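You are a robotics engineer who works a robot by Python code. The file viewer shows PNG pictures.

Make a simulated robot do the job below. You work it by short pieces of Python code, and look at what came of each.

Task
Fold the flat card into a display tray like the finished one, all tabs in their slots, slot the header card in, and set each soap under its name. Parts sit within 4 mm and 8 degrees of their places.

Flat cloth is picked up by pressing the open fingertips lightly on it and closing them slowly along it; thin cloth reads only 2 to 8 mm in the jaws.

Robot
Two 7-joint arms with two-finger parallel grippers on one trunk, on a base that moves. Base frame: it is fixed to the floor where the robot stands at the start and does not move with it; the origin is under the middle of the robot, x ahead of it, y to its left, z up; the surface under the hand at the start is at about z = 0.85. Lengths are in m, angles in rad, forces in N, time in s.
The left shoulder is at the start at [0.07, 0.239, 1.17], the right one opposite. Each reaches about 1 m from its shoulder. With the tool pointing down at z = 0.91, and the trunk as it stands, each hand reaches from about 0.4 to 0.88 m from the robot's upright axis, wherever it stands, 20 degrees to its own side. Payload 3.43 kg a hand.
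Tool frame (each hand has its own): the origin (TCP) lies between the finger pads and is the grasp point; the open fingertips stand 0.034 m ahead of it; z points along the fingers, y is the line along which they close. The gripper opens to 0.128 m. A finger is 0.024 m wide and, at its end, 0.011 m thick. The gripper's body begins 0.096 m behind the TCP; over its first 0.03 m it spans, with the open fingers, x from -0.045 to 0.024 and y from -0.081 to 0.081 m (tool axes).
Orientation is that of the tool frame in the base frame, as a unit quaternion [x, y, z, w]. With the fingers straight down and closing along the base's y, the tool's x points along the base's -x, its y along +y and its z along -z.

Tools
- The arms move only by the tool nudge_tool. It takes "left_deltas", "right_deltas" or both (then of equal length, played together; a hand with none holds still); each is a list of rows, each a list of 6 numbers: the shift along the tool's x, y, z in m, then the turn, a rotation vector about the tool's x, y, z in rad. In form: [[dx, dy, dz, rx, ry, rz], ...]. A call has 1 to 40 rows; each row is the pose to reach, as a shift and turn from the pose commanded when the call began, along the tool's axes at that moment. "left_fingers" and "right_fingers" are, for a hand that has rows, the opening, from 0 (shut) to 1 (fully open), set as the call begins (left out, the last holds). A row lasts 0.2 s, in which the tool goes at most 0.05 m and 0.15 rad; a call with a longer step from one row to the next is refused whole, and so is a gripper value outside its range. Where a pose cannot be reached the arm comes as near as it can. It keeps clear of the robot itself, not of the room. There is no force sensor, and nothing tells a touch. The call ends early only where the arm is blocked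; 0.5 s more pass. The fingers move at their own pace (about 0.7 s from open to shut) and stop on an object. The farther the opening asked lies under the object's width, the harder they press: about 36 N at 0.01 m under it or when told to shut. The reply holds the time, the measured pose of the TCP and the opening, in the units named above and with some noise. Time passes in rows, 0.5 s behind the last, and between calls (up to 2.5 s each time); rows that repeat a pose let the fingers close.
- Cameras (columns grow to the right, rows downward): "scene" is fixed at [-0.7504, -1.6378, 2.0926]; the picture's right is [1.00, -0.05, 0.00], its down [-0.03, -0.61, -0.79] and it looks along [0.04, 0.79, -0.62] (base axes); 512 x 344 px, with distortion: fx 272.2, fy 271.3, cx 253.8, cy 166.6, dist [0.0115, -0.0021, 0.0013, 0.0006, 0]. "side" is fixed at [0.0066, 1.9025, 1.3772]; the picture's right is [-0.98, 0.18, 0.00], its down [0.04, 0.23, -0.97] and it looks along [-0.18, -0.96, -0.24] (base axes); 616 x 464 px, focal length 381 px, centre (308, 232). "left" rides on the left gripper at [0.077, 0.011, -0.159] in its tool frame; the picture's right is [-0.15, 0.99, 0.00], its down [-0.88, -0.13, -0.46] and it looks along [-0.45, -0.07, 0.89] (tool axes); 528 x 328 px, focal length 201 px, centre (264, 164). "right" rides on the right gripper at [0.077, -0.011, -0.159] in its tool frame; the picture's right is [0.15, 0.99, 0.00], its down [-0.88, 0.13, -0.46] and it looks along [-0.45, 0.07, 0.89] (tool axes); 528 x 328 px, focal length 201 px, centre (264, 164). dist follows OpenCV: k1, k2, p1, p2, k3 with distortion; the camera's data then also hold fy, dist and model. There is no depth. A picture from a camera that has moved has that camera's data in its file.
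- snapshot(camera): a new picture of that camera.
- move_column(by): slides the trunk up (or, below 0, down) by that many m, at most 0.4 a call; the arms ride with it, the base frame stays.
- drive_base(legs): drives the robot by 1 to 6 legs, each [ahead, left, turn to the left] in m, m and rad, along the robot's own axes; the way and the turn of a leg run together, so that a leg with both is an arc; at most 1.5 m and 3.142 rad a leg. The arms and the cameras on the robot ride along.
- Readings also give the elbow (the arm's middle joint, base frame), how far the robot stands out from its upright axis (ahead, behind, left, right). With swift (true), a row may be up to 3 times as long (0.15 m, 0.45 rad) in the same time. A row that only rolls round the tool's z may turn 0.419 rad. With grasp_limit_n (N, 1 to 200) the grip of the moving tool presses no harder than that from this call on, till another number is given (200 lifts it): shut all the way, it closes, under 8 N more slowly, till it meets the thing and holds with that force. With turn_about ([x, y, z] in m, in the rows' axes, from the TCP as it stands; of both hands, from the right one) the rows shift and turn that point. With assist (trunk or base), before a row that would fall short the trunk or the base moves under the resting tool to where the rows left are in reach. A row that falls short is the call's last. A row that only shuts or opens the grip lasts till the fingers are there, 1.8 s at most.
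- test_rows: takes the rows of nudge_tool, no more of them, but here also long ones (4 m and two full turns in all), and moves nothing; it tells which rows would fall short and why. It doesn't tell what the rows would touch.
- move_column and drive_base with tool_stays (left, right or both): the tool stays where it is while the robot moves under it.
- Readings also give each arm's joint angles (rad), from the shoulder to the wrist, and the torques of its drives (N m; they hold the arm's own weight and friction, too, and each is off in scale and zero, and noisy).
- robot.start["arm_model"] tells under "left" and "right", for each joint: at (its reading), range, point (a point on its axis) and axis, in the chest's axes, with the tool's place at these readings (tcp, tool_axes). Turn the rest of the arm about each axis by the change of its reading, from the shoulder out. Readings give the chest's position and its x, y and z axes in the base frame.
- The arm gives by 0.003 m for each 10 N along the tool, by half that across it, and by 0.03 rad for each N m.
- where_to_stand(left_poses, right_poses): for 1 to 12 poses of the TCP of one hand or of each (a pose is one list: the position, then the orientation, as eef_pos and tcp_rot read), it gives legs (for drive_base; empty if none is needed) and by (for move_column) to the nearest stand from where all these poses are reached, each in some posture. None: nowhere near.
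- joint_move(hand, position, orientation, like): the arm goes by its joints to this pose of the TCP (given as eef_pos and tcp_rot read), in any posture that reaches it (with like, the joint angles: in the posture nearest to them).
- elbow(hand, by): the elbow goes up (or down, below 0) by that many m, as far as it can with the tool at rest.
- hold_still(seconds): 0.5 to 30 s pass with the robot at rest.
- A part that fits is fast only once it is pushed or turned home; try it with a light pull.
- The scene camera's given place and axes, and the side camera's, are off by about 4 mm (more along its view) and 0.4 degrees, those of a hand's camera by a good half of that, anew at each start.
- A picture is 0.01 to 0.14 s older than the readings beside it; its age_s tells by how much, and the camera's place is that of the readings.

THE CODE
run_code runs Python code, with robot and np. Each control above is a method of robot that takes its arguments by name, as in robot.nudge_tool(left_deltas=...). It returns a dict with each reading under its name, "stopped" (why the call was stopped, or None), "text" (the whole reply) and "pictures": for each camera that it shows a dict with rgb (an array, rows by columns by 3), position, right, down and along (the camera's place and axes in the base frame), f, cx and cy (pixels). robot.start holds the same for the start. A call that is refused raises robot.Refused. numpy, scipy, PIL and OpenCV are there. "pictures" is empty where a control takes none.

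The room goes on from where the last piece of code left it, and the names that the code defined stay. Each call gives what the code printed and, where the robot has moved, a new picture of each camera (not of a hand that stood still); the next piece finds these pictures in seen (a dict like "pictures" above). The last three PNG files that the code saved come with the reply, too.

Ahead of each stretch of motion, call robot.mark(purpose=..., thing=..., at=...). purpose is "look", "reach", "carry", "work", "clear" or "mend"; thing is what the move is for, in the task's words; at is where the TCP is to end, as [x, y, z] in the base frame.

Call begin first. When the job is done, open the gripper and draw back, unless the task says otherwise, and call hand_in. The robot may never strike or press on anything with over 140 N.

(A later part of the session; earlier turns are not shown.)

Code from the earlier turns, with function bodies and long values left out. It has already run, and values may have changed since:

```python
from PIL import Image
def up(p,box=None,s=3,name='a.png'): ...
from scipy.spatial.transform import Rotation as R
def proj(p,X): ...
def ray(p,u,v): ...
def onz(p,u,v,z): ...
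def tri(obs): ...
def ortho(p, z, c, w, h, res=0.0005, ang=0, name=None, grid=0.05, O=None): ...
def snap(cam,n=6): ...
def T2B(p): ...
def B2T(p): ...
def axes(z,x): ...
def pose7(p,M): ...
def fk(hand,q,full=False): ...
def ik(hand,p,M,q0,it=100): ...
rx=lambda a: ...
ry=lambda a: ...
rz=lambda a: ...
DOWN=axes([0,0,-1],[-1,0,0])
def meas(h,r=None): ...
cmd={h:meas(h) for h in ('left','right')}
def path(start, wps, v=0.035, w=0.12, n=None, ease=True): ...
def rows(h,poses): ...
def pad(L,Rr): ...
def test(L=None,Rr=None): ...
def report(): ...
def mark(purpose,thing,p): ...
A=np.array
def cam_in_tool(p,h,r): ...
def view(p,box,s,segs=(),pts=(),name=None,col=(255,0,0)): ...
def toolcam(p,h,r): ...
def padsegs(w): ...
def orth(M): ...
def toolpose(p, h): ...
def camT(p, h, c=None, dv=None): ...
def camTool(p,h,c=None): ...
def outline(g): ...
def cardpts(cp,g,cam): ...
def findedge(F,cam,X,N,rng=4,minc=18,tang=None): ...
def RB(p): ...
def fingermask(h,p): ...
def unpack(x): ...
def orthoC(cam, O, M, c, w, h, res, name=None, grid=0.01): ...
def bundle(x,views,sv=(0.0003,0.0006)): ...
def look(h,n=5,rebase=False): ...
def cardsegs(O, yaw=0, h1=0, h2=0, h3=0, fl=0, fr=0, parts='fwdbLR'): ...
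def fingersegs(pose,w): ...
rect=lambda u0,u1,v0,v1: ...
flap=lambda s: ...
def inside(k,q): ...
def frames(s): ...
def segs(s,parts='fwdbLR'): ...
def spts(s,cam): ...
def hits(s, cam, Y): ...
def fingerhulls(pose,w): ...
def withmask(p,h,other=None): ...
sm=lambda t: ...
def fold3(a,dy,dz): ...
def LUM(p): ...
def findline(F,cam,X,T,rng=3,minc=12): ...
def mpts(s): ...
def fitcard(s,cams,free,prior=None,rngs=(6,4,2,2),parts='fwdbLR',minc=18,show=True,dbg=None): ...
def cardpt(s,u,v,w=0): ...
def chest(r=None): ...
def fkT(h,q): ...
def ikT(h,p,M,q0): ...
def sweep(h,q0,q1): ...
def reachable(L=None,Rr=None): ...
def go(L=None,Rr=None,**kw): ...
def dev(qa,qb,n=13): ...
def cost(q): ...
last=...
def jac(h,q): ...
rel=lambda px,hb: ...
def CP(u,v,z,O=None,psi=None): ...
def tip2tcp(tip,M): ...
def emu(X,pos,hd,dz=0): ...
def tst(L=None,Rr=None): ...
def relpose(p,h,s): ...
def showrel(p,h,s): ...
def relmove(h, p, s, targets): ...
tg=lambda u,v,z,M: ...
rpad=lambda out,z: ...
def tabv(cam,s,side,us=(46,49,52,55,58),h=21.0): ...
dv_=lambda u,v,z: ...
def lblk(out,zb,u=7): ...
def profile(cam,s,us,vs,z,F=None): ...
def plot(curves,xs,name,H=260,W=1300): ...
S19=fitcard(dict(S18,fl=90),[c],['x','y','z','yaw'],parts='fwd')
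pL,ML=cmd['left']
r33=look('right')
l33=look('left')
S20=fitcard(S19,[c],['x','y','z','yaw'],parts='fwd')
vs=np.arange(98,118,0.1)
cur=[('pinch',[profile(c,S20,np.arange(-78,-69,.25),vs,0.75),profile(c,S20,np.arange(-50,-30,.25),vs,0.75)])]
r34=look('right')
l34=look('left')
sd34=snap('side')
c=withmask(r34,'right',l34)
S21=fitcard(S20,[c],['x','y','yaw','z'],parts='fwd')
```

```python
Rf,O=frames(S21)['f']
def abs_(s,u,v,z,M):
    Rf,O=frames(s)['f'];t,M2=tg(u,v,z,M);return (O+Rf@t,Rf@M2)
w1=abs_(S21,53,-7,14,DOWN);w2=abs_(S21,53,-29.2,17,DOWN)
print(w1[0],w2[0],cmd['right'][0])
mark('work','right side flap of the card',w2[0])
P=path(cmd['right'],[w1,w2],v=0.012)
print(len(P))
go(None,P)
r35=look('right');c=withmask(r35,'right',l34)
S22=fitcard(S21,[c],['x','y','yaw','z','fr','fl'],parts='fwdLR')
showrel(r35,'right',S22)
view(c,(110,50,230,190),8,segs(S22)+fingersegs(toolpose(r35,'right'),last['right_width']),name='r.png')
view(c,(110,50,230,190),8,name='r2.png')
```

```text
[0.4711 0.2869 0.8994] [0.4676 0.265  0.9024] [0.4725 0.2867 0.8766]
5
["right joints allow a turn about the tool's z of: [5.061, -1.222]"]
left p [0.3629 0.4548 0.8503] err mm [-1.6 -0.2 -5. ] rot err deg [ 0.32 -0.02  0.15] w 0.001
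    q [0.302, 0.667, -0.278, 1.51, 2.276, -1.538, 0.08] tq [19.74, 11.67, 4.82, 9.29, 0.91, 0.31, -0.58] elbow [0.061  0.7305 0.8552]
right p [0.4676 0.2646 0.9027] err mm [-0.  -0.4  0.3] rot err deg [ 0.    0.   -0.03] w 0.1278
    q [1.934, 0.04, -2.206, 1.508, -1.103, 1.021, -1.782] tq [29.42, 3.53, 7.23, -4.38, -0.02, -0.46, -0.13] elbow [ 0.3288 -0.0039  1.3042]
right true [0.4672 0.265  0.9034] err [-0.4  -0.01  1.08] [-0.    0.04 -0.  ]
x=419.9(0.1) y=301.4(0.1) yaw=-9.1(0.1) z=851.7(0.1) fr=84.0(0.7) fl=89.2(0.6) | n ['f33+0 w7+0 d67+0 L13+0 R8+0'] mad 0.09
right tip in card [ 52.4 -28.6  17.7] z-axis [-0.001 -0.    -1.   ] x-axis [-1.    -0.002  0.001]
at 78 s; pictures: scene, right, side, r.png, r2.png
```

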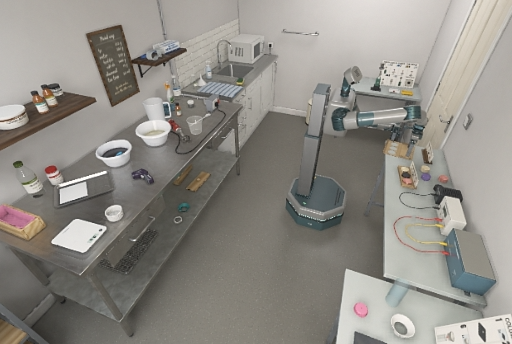

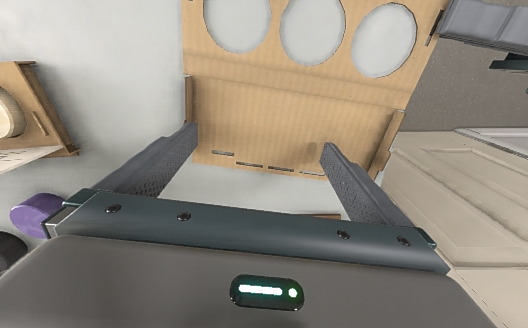

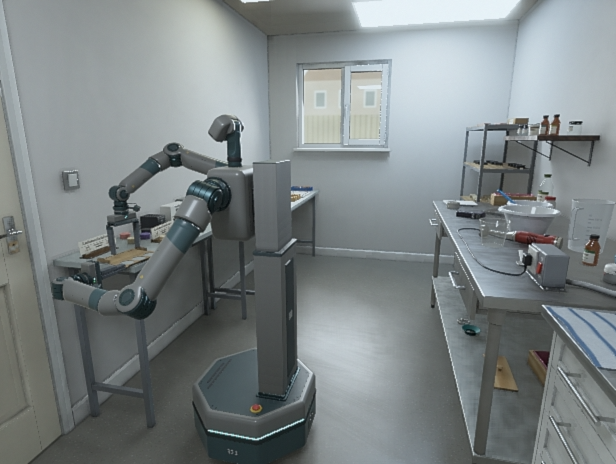

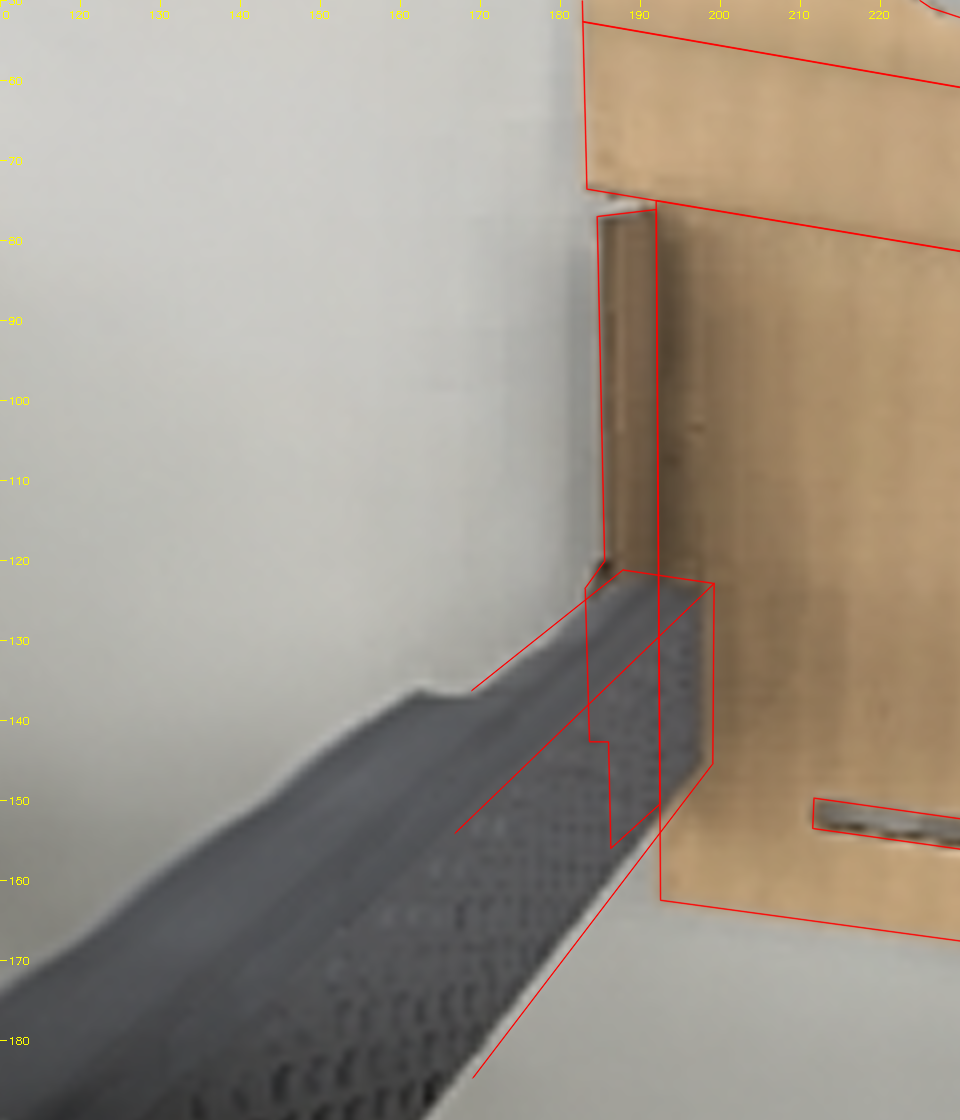

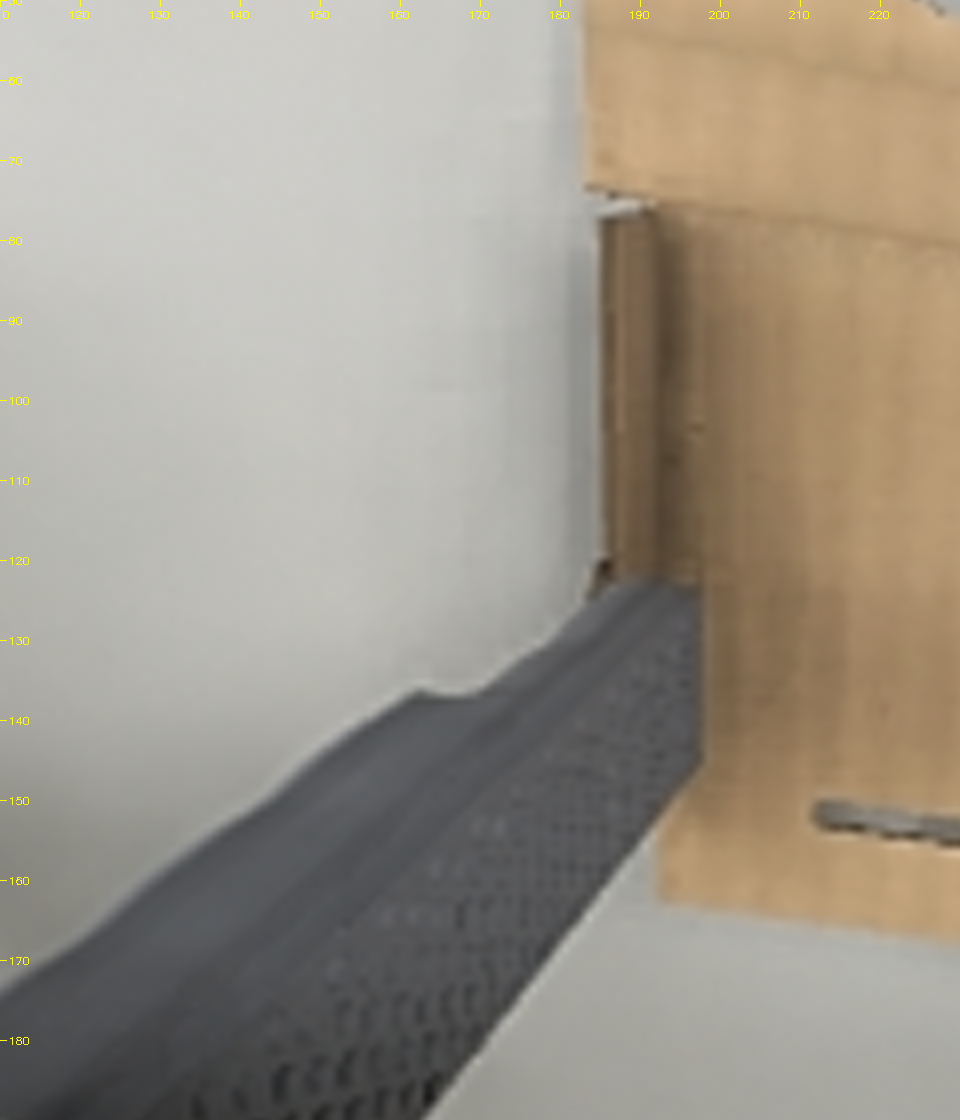

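```python
c34=withmask(r34,'right',l34);c35=c
us=(6,11,16,21,26,31,35)
for cc,s in ((c34,S21),(c35,S22)):
    print(tabv(cc,s,-1,us,15.7),tabv(cc,s,1,us,15.7))
vs=np.arange(-112,-97,0.1)
cur=[]
for cc,s in ((c34,S21),(c35,S22)):
    cur.append(('R',[profile(cc,s,np.arange(8,34,1.),vs,15.7),profile(cc,s,np.arange(8,34,1.),vs,15.7,RB(cc))]))
vs2=np.arange(97,112,0.1)
for cc,s in ((c34,S21),(c35,S22)):
    cur.append(('L (mirrored)',[profile(cc,s,np.arange(8,34,1.),-vs,15.7),profile(cc,s,np.arange(8,34,1.),-vs,15.7,RB(cc))]))
plot(cur,vs,'p.png',H=220)
```

```text
[-104.05 -104.13 -104.24] [104.95 104.94 104.73 104.7  104.81 104.79 104.83]
[-105.39 -105.45 -105.46 -105.63 -105.53 -105.65] [104.88 104.9  104.75 104.69 104.74]
at 78 s; pictures: p.png
```

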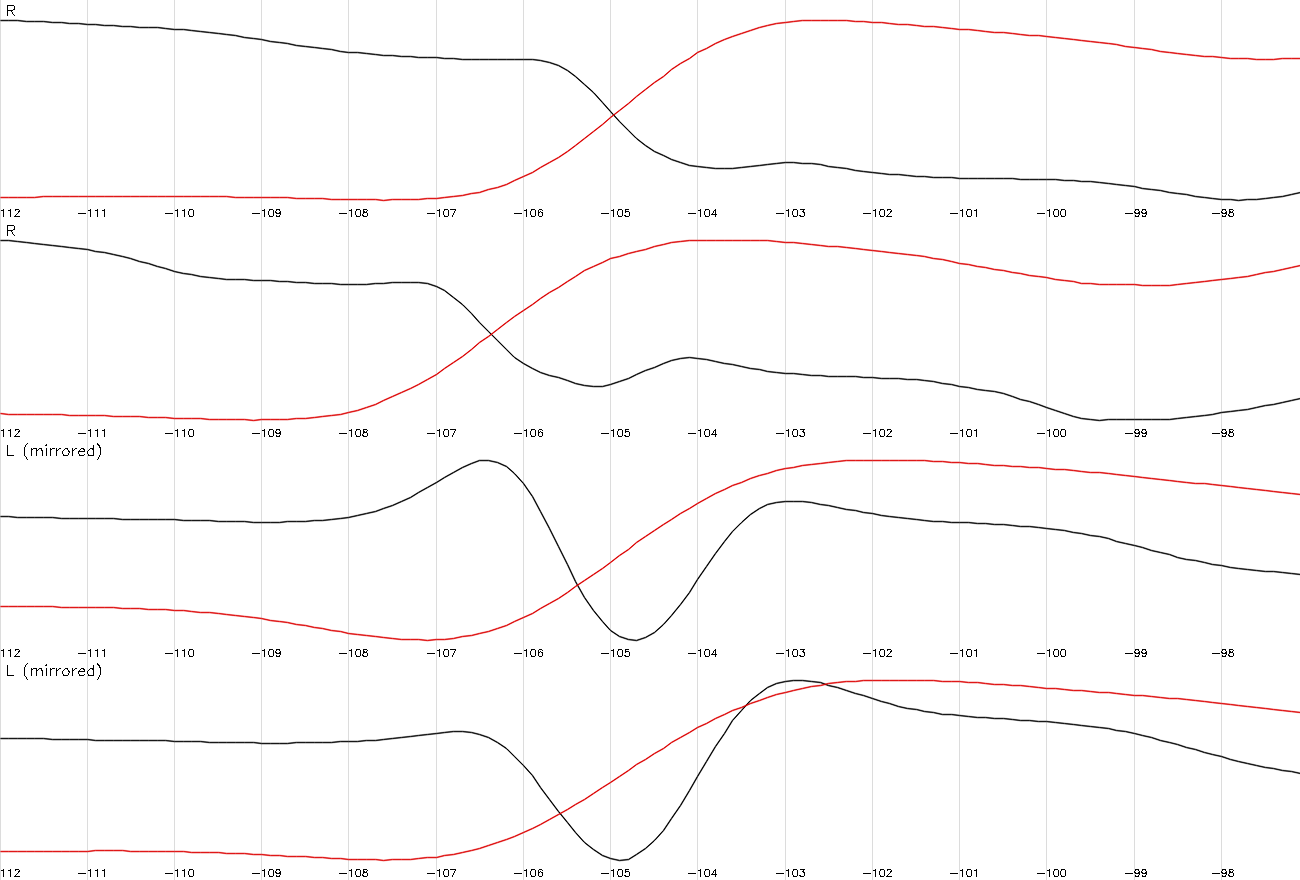

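```python
Rf,O=frames(S22)['f']
p0,M0=cmd['right']
mark('work','right side flap of the card',p0+dv_(0,-1.2,0))
go(None,[(p0+dv_(0,-1.2,0),M0)],quiet=True)
r36=look('right');c=withmask(r36,'right',l34)
s=fitcard(S22,[c],['x','y','yaw','z'],parts='fwd');showrel(r36,'right',s)
print(tabv(c,s,-1,us,15.7),tabv(c,s,1,us,15.7))
```

```text
["right joints allow a turn about the tool's z of: [5.061, -1.222]"]
right true [0.4681 0.2634 0.9019] err [ 0.67 -0.39 -0.47] [-0.09  0.15  0.09]
x=420.9(0.1) y=301.4(0.1) yaw=-8.9(0.1) z=850.1(0.1) | n ['f32+0 w7+0 d68+0'] mad 0.08
right tip in card [ 52.5 -30.3  17.8] z-axis [-0.002 -0.002 -1.   ] x-axis [-1.    -0.001  0.002]
[-107.07 -107.03 -107.14 -107.15] [105.05 104.91 104.88 104.75 104.84 104.78 104.79]
at 79 s; pictures: scene, side
```

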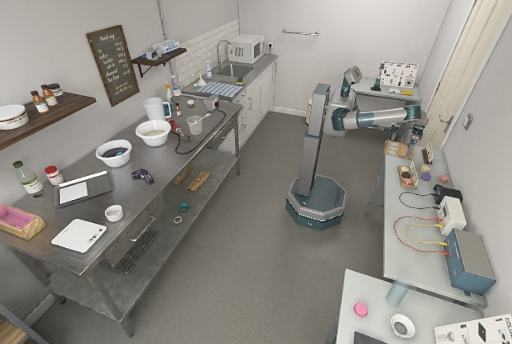

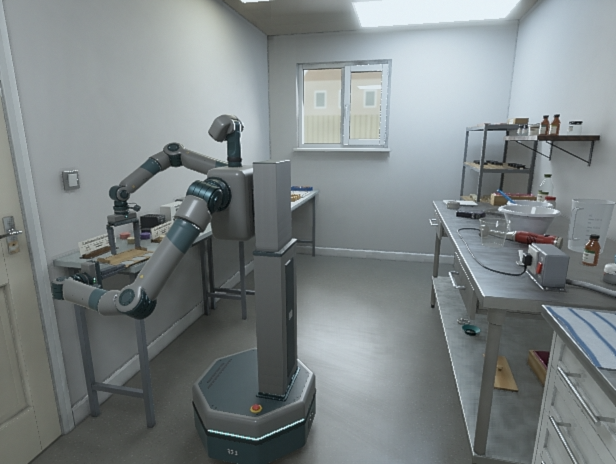

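```python
MU=rz(-90)@DOWN
w1=abs_(S22,53,-26,32,DOWN);w2=abs_(S22,50,-60,48,rz(-20)@DOWN);w3=abs_(S22,45,-150,48,MU)
P=path(cmd['right'],[w1,w2,w3],v=0.03,w=0.12)
print(len(P),tst(None,P))
mark('clear','right side flap of the card',w3[0])
go(None,P)
r37=look('right');c=withmask(r37,'right',l34)
s=fitcard(S22,[c],['x','y','yaw','z'],parts='fwd');showrel(r37,'right',s)
print(tabv(c,s,-1,us,15.7),tabv(c,s,-1))
view(c,(0,0,528,328),2.5,segs(s),name='r.png')
```

```text
17 ok
["right joints allow a turn about the tool's z of: [3.316, -2.793]"]
left p [0.3633 0.4546 0.8505] err mm [-1.1 -0.4 -4.8] rot err deg [ 0.34 -0.1   0.22] w 0.001
    q [0.302, 0.667, -0.278, 1.503, 2.276, -1.539, 0.073] tq [18.69, 11.64, 4.36, 9.46, 0.6, 0.14, -0.47] elbow [0.0607 0.7273 0.854 ]
right p [0.4393 0.1462 0.9349] err mm [-1.5 -0.   1.2] rot err deg [-0.02  0.16 -0.04] w 0.1278
    q [2.019, 0.318, -2.217, 1.78, -1.197, 1.037, -0.206] tq [27.74, 1.65, 7.33, -3.57, 0.04, -0.4, -0.09] elbow [ 0.3019 -0.1199  1.3299]
right true [0.4403 0.1485 0.9336] err [-0.49  2.32 -0.16] [ 0.02  0.26 -0.  ]
x=419.1(0.1) y=303.7(0.1) yaw=-9.0(0.1) z=850.8(0.3) | n ['f20+0 w4+0 d37+0'] mad 0.08
right tip in card [  45.1 -150.    48.8] z-axis [-0.005 -0.    -1.   ] x-axis [ 0.001  1.    -0.   ]
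[-107.05 -107.12 -106.85] [-107.59 -107.79 -107.76 -107.89 -107.67]
at 83 s; pictures: scene, right, side, r.png
```

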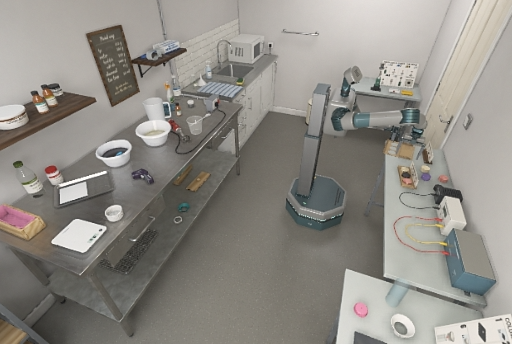

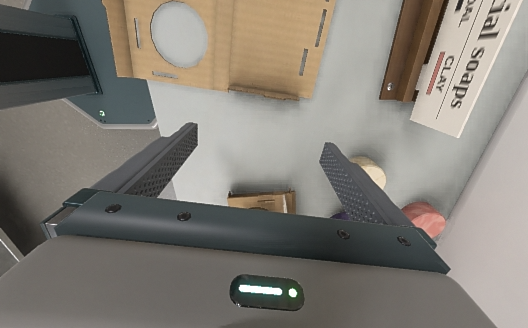

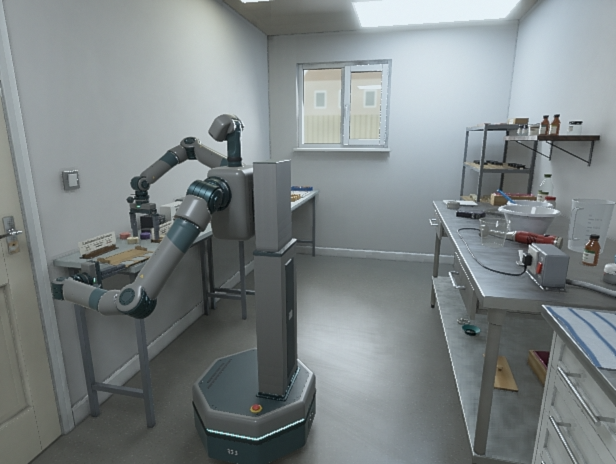

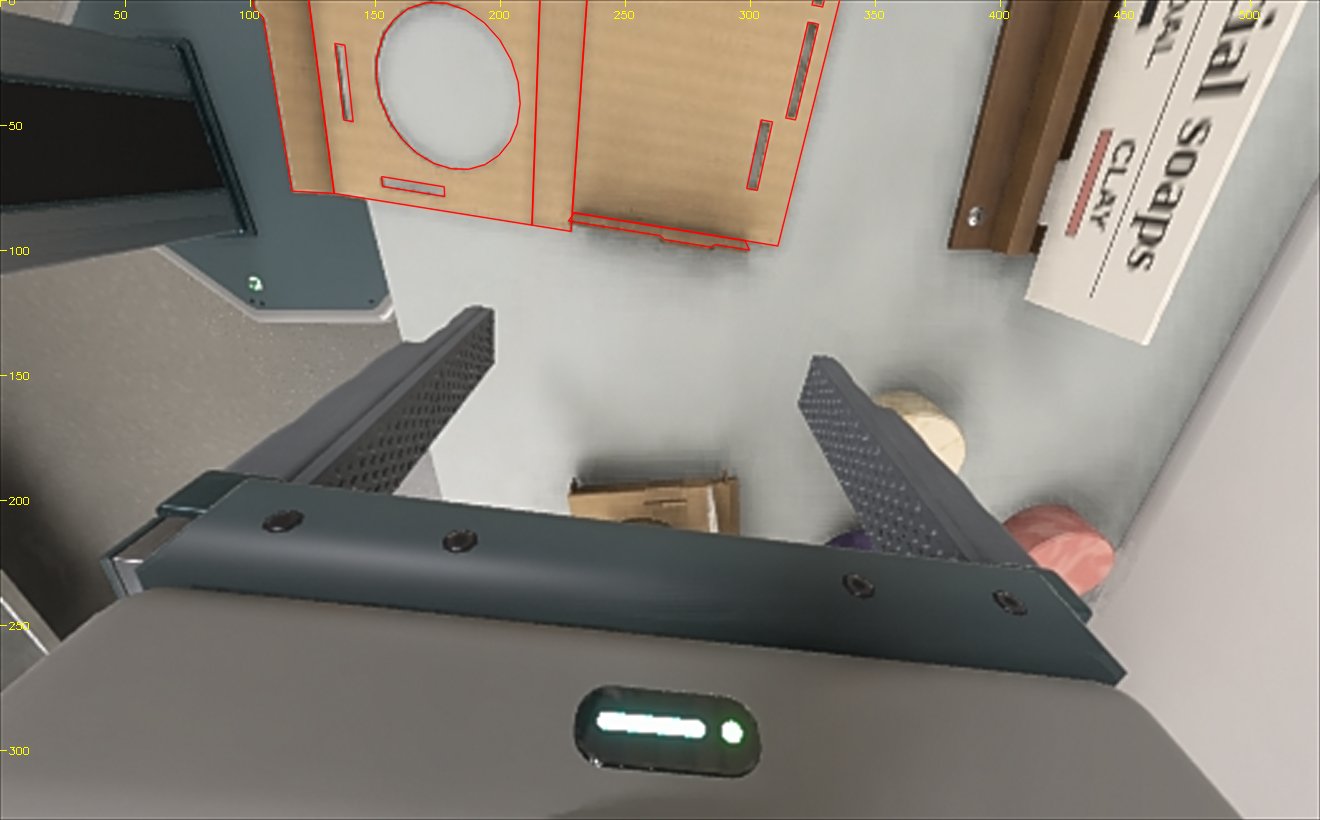

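```python
S23=s;c37=c
Rf,O=frames(S23)['f']
view(c,(140,55,320,115),7,name='r.png')
vs=np.arange(-113,-98,0.1)
cur=[('tab z21',[profile(c,S23,np.arange(45,61,1.),vs,21),profile(c,S23,np.arange(45,61,1.),vs,21,RB(c))]),
('flap z15.7',[profile(c,S23,np.arange(8,34,1.),vs,15.7),profile(c,S23,np.arange(8,34,1.),vs,15.7,RB(c))]),
('slot z0',[profile(c,S23,np.arange(-80,-60,1.),vs,0),profile(c,S23,np.arange(-80,-60,1.),vs,0,RB(c))])]
plot(cur,vs,'p.png')
```

```text
at 83 s; pictures: r.png, p.png
```

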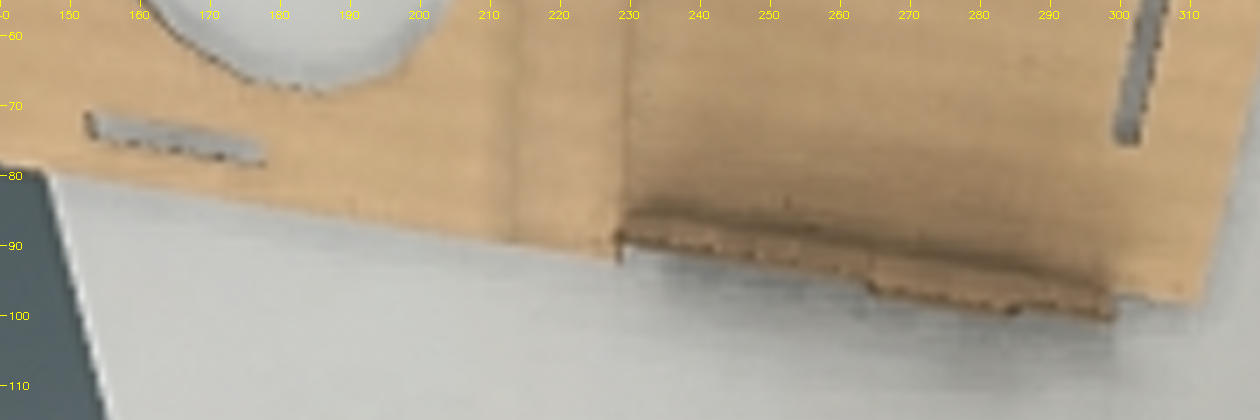

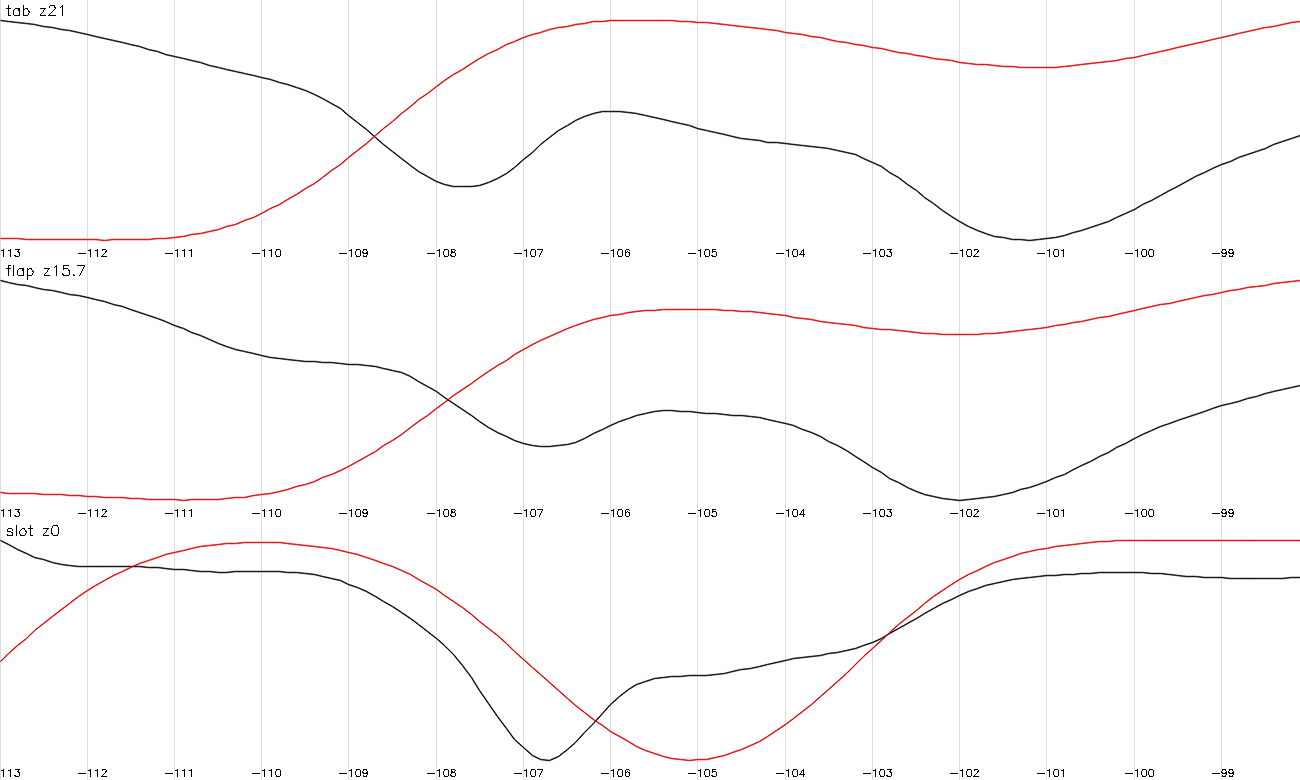

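```python
W=relmove('right',r37,S23,[tg(51,-128,16,MU),tg(52,-119.0,11,MU)])
P=path(cmd['right'],W,v=0.012)+[]
print(len(P))
mark('mend','right side flap of the card',W[-1][0])
go(None,P,rf=0.1,quiet=True)
r38=look('right');c=withmask(r38,'right',l34)
s=fitcard(S23,[c],['x','y','yaw','z'],parts='fwd');showrel(r38,'right',s);S24=s
print(tabv(c,s,-1,us,15.7),tabv(c,s,-1))
view(c,(180,70,340,170),7,name='r.png')
cur=[('tab z21',[profile(c,s,np.arange(45,61,1.),vs,21),profile(c,s,np.arange(45,61,1.),vs,21,RB(c))]),
('flap z15.7',[profile(c,s,np.arange(8,30,1.),vs,15.7),profile(c,s,np.arange(8,30,1.),vs,15.7,RB(c))]),
('slot z0',[profile(c,s,np.arange(-80,-60,1.),vs,0),profile(c,s,np.arange(-80,-60,1.),vs,0,RB(c))])]
plot(cur,vs,'p.png')
```

```text
6
["right joints allow a turn about the tool's z of: [3.316, -2.793]"]
right true [0.4533 0.1766 0.897 ] err [1.   0.9  1.12] [ 0.06 -0.03 -0.21]
x=418.9(0.1) y=302.7(0.1) yaw=-9.1(0.1) z=851.0(0.2) | n ['f24+0 w3+0 d48+0'] mad 0.08
right tip in card [  54.1 -119.    12.1] z-axis [ 0.005  0.001 -1.   ] x-axis [0.002 1.    0.001]
[-105.71 -105.97 -106.07 -105.79 -105.98] [-106.52 -106.36 -106.52 -106.35 -106.37]
at 85 s; pictures: scene, right, side, r.png, p.png
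```

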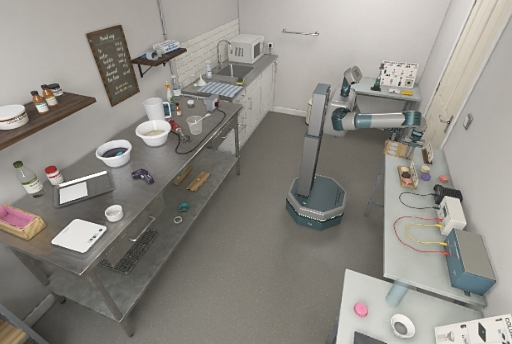

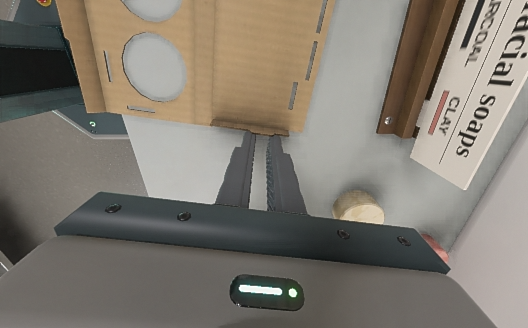

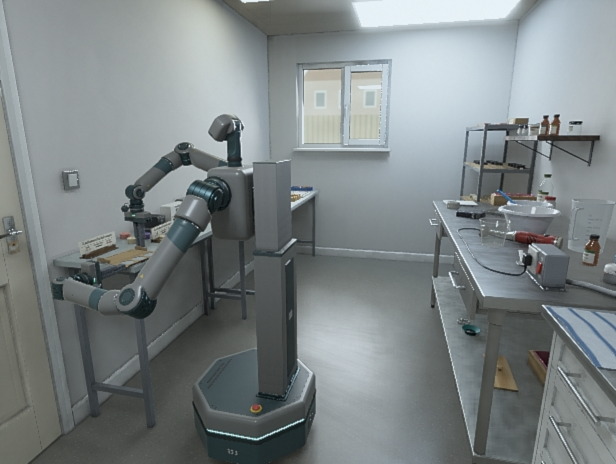

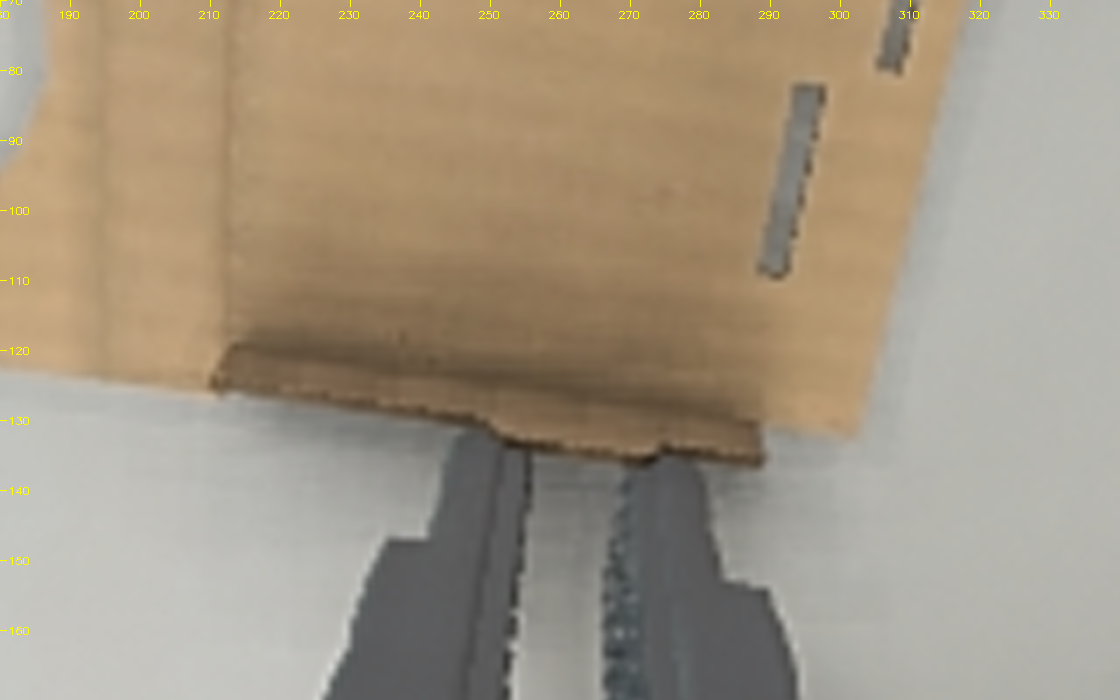

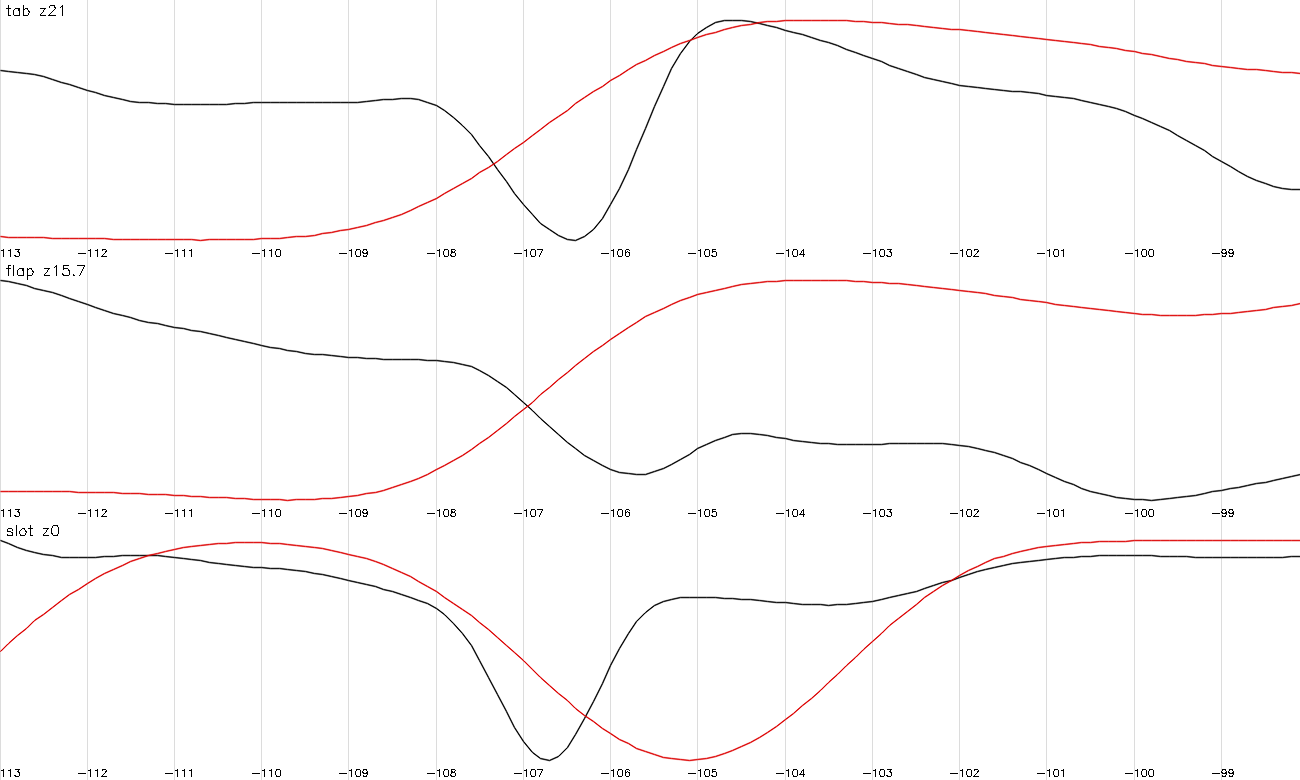

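```python
p0,M0=cmd['right']
mark('mend','right side flap of the card',p0+dv_(0,1.4,0))
go(None,[(p0+dv_(0,1.4,0),M0)],quiet=True)
r39=look('right');c=withmask(r39,'right',l34)
s=fitcard(S24,[c],['x','y','yaw','z'],parts='fwd');showrel(r39,'right',s);S25=s
print(tabv(c,s,-1,us,15.7),tabv(c,s,-1))
```

```text
["right joints allow a turn about the tool's z of: [3.316, -2.793]"]
right true [0.453  0.1781 0.8984] err [0.43 0.99 2.51] [ 0.07  0.07 -0.12]
x=418.3(0.1) y=302.7(0.1) yaw=-9.0(0.1) z=852.3(0.2) | n ['f25+0 w3+0 d48+0'] mad 0.09
right tip in card [  53.8 -117.6   12.1] z-axis [ 0.003  0.001 -1.   ] x-axis [0.003 1.    0.001]
[-104.89 -104.9  -104.87] [-105.08 -104.94 -104.82 -104.93 -104.83]
at 86 s; pictures: scene, side
```

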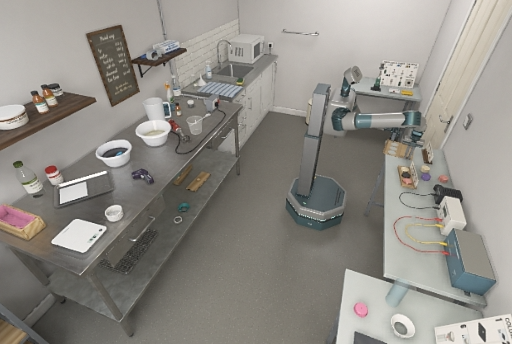

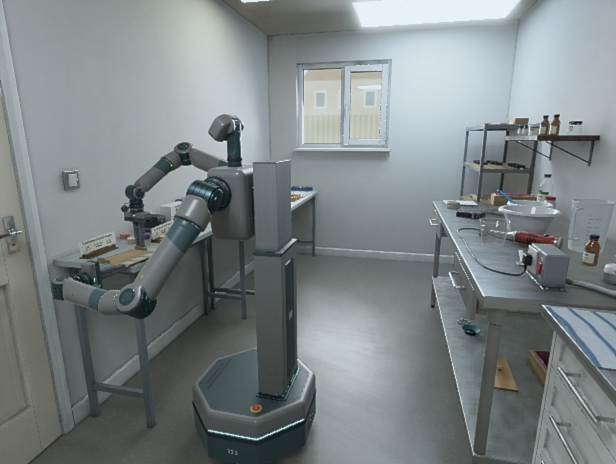

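```python
# rebase the left hand's bookkeeping on its measured place (rows are relative, so nothing moves by this)
ls=[snap('left',3) for i in range(3)];tl=np.mean([toolpose(q,'left')[0] for q in ls],0)
print(tl,cmd['left'][0])
cmd['left']=(A([tl[0],tl[1],0.8507]),cmd['left'][1])
SL=dict(S21,z=850.7,yaw=-9.0)
RfL,OL=frames(SL)['f']
Fd=frames(SL)['d'];relp=Fd[0].T@(cmd['left'][0]-Fd[1]);relM=Fd[0].T@cmd['left'][1];print(relp*1e3)
def deckpose(phi,lift,du=0,th1=None):
    th1=phi/2 if th1 is None else th1
    F=frames(dict(SL,h1=th1,h2=phi-th1))['d']
    return (F[1]+F[0]@relp+RfL@A([du,0,lift])*1e-3,F[0]@relM)
n=30;t=np.arange(1,n+1)/n;t=0.6*t+0.4*(3*t*t-2*t**3)
Lp=[deckpose(168*k,2*sm(k*6)) for k in t]
W=relmove('right',r39,S25,[tg(53,-126,14,MU),tg(50,-140,42,MU)])
Rp=path(cmd['right'],W,n=6)
print(tst(*pad(Lp,Rp)))
print(Lp[-1][0],max(R.from_matrix(a[1].T@b[1]).magnitude() for a,b in zip(Lp[:-1],Lp[1:])))
```

```text
[0.3638 0.4546 0.8512] [0.3644 0.455  0.8553]
[-61.4019 141.9328   0.    ]
ok
[0.4995 0.4331 0.8832] 0.11719924712236422
at 86 s; pictures: scene, side
```

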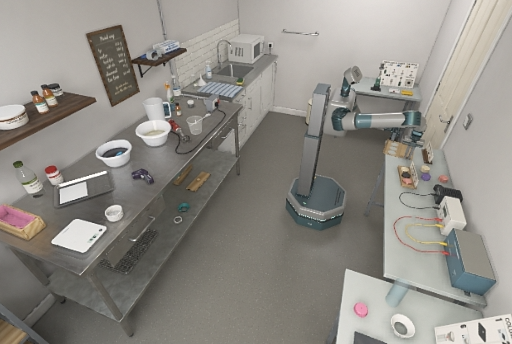

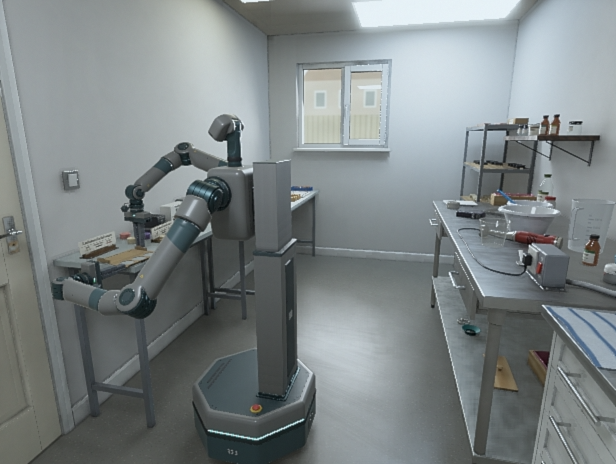

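```python
mark('work','deck of the card',Lp[-1][0])
go(Lp[:15],Rp,rf=1.0)
r40=look('right');l40=look('left');c=withmask(r40,'right',l40)
s=dict(S25,h1=42,h2=42,fr=89.7,z=852)
S26=fitcard(s,[c],['x','y','yaw','z','h1','h2','pitch'],prior={'pitch':2},parts='fwdR')
print(tabv(c,S26,-1))
view(c,(0,0,528,328),2.5,segs(S26),name='r.png')
view(camT(l40,'left'),(0,0,528,328),2.5,segs(S26),name='l.png')
```

```text
["left joints allow a turn about the tool's z of: [4.887, -1.745]", "right joints allow a turn about the tool's z of: [3.316, -2.793]"]
left p [0.4232 0.4463 0.9257] err mm [0.6 1.  0. ] rot err deg [ 0.05 -0.33 -0.07] w 0.001
    q [0.606, 0.81, -0.625, 1.466, 2.515, -1.381, 1.515] tq [22.28, 11.63, 6.54, 8.24, 0.67, 0.14, -0.46] elbow [0.1287 0.7687 0.9306]
right p [0.445  0.1562 0.9252] err mm [-0.3  0.6 -0.6] rot err deg [-0.   -0.02  0.02] w 0.1276
    q [1.997, 0.3, -2.201, 1.754, -1.213, 1.042, -0.201] tq [28.0, 1.98, 8.04, -3.49, -0.09, -0.37, -0.1] elbow [ 0.31   -0.1111  1.3244]
right true [0.4461 0.1576 0.9264] err [0.74 1.94 0.6 ] [ 0.14 -0.07  0.1 ]
left true [0.422  0.4461 0.9266] err [-0.55  0.82  0.96] [-0.01 -0.31 -0.  ]
x=422.2(0.5) y=302.9(0.2) yaw=-8.7(0.1) z=857.5(1.0) h1=26.5(5.0) h2=56.7(3.6) pitch=0.1(1.5) | n ['f20+0 w4+0 d50+0 R13+0'] mad 0.14
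[]
at 90 s; pictures: scene, right, left, side, r.png, l.png
```

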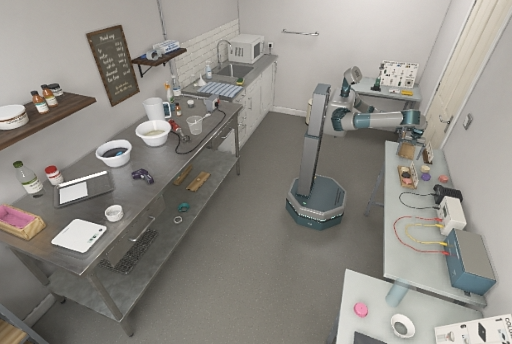

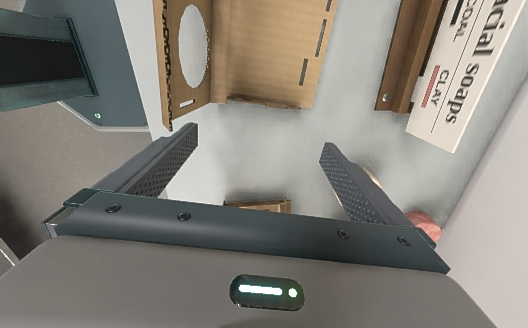

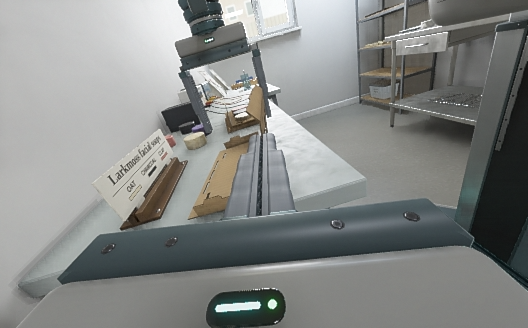

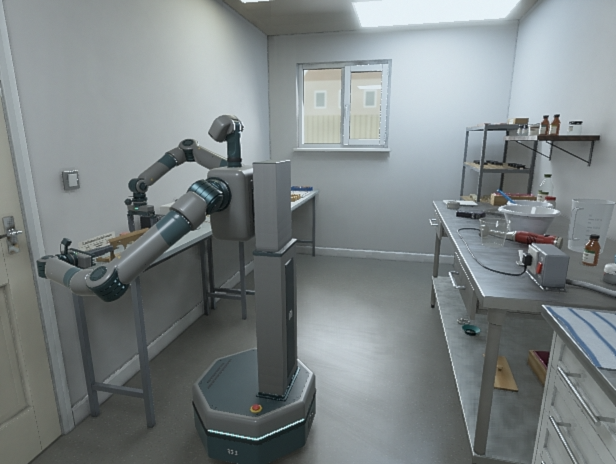

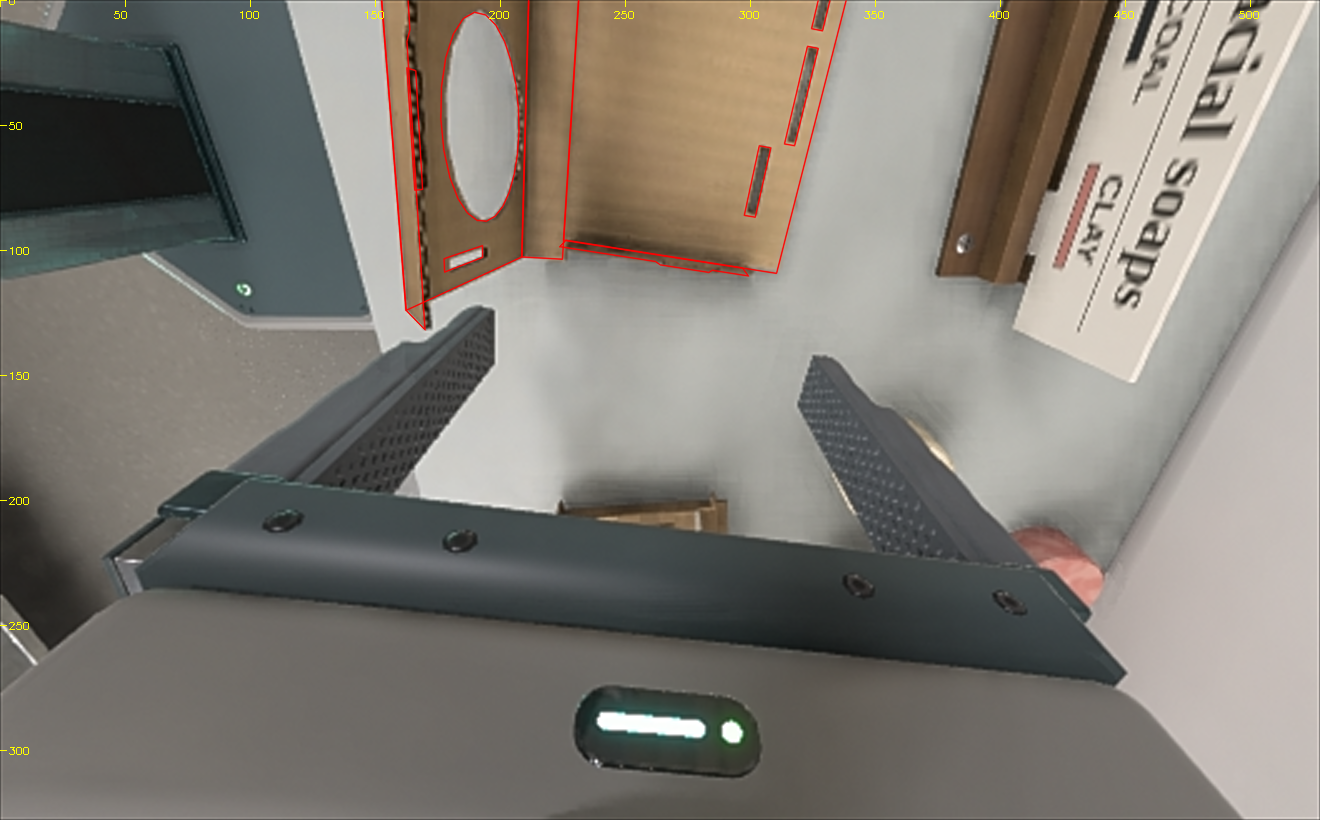

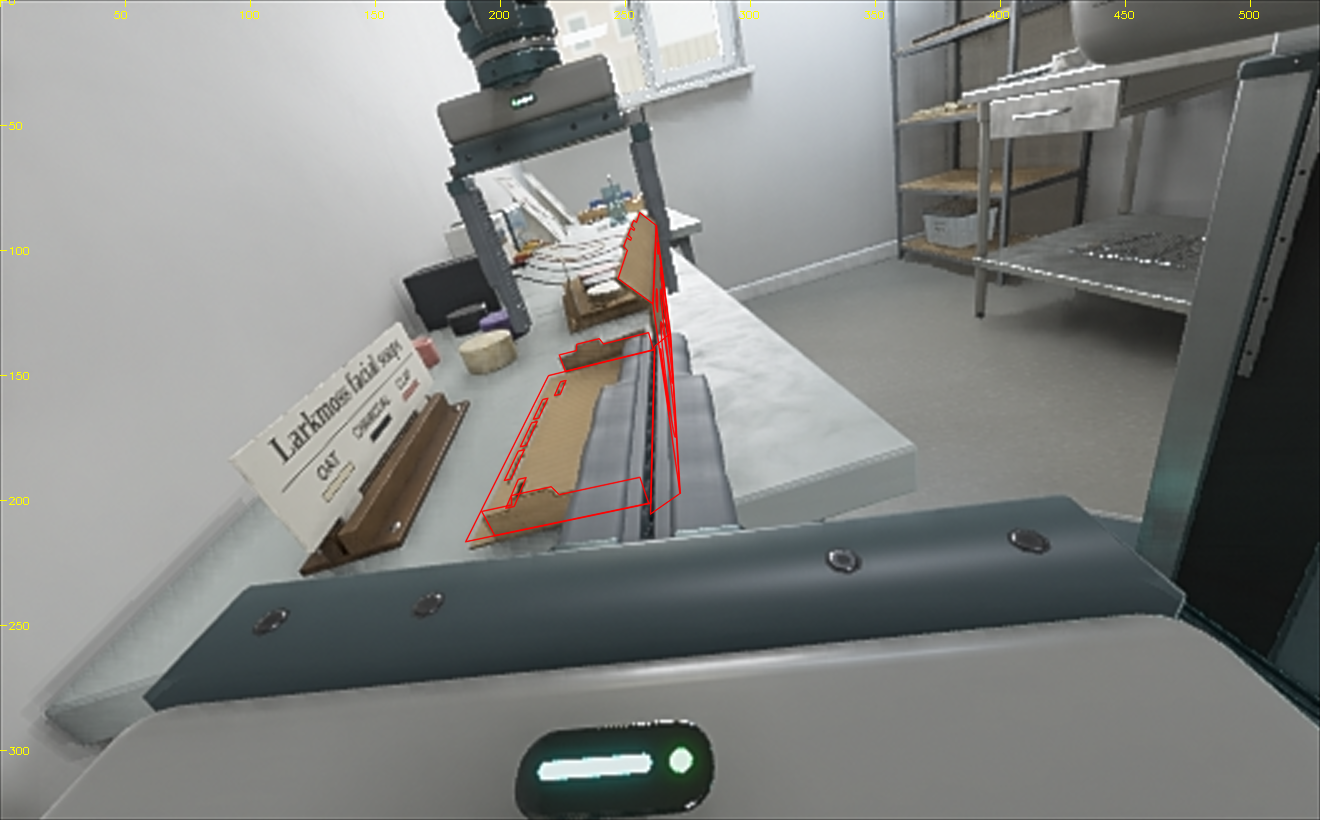

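```python
cl=withmask(l40,'left',r40);cr=withmask(r40,'right',l40)
s=dict(S26,h1=40,h2=45,z=854,pitch=2,x=420.5)
S26=fitcard(s,[cr,cl],['x','y','yaw','z','h1','h2','pitch','roll'],parts='fwdRLb')
view(cl,(170,70,300,225),7,segs(S26),name='l.png')
view(cr,(150,0,345,140),6,segs(S26),name='r.png')
```

```text
x=423.9(0.2) y=302.5(0.1) yaw=-8.9(0.1) z=861.6(0.6) h1=6.6(2.3) h2=71.6(1.9) pitch=5.7(0.4) roll=-0.4(0.1) | n ['f21+0 w4+0 d48+0 R13+0 L0+0 b17+9', 'f52+0 w0+0 d4+3 R11+0 L7+2 b35+2'] mad 0.18
at 90 s; pictures: l.png, r.png
```

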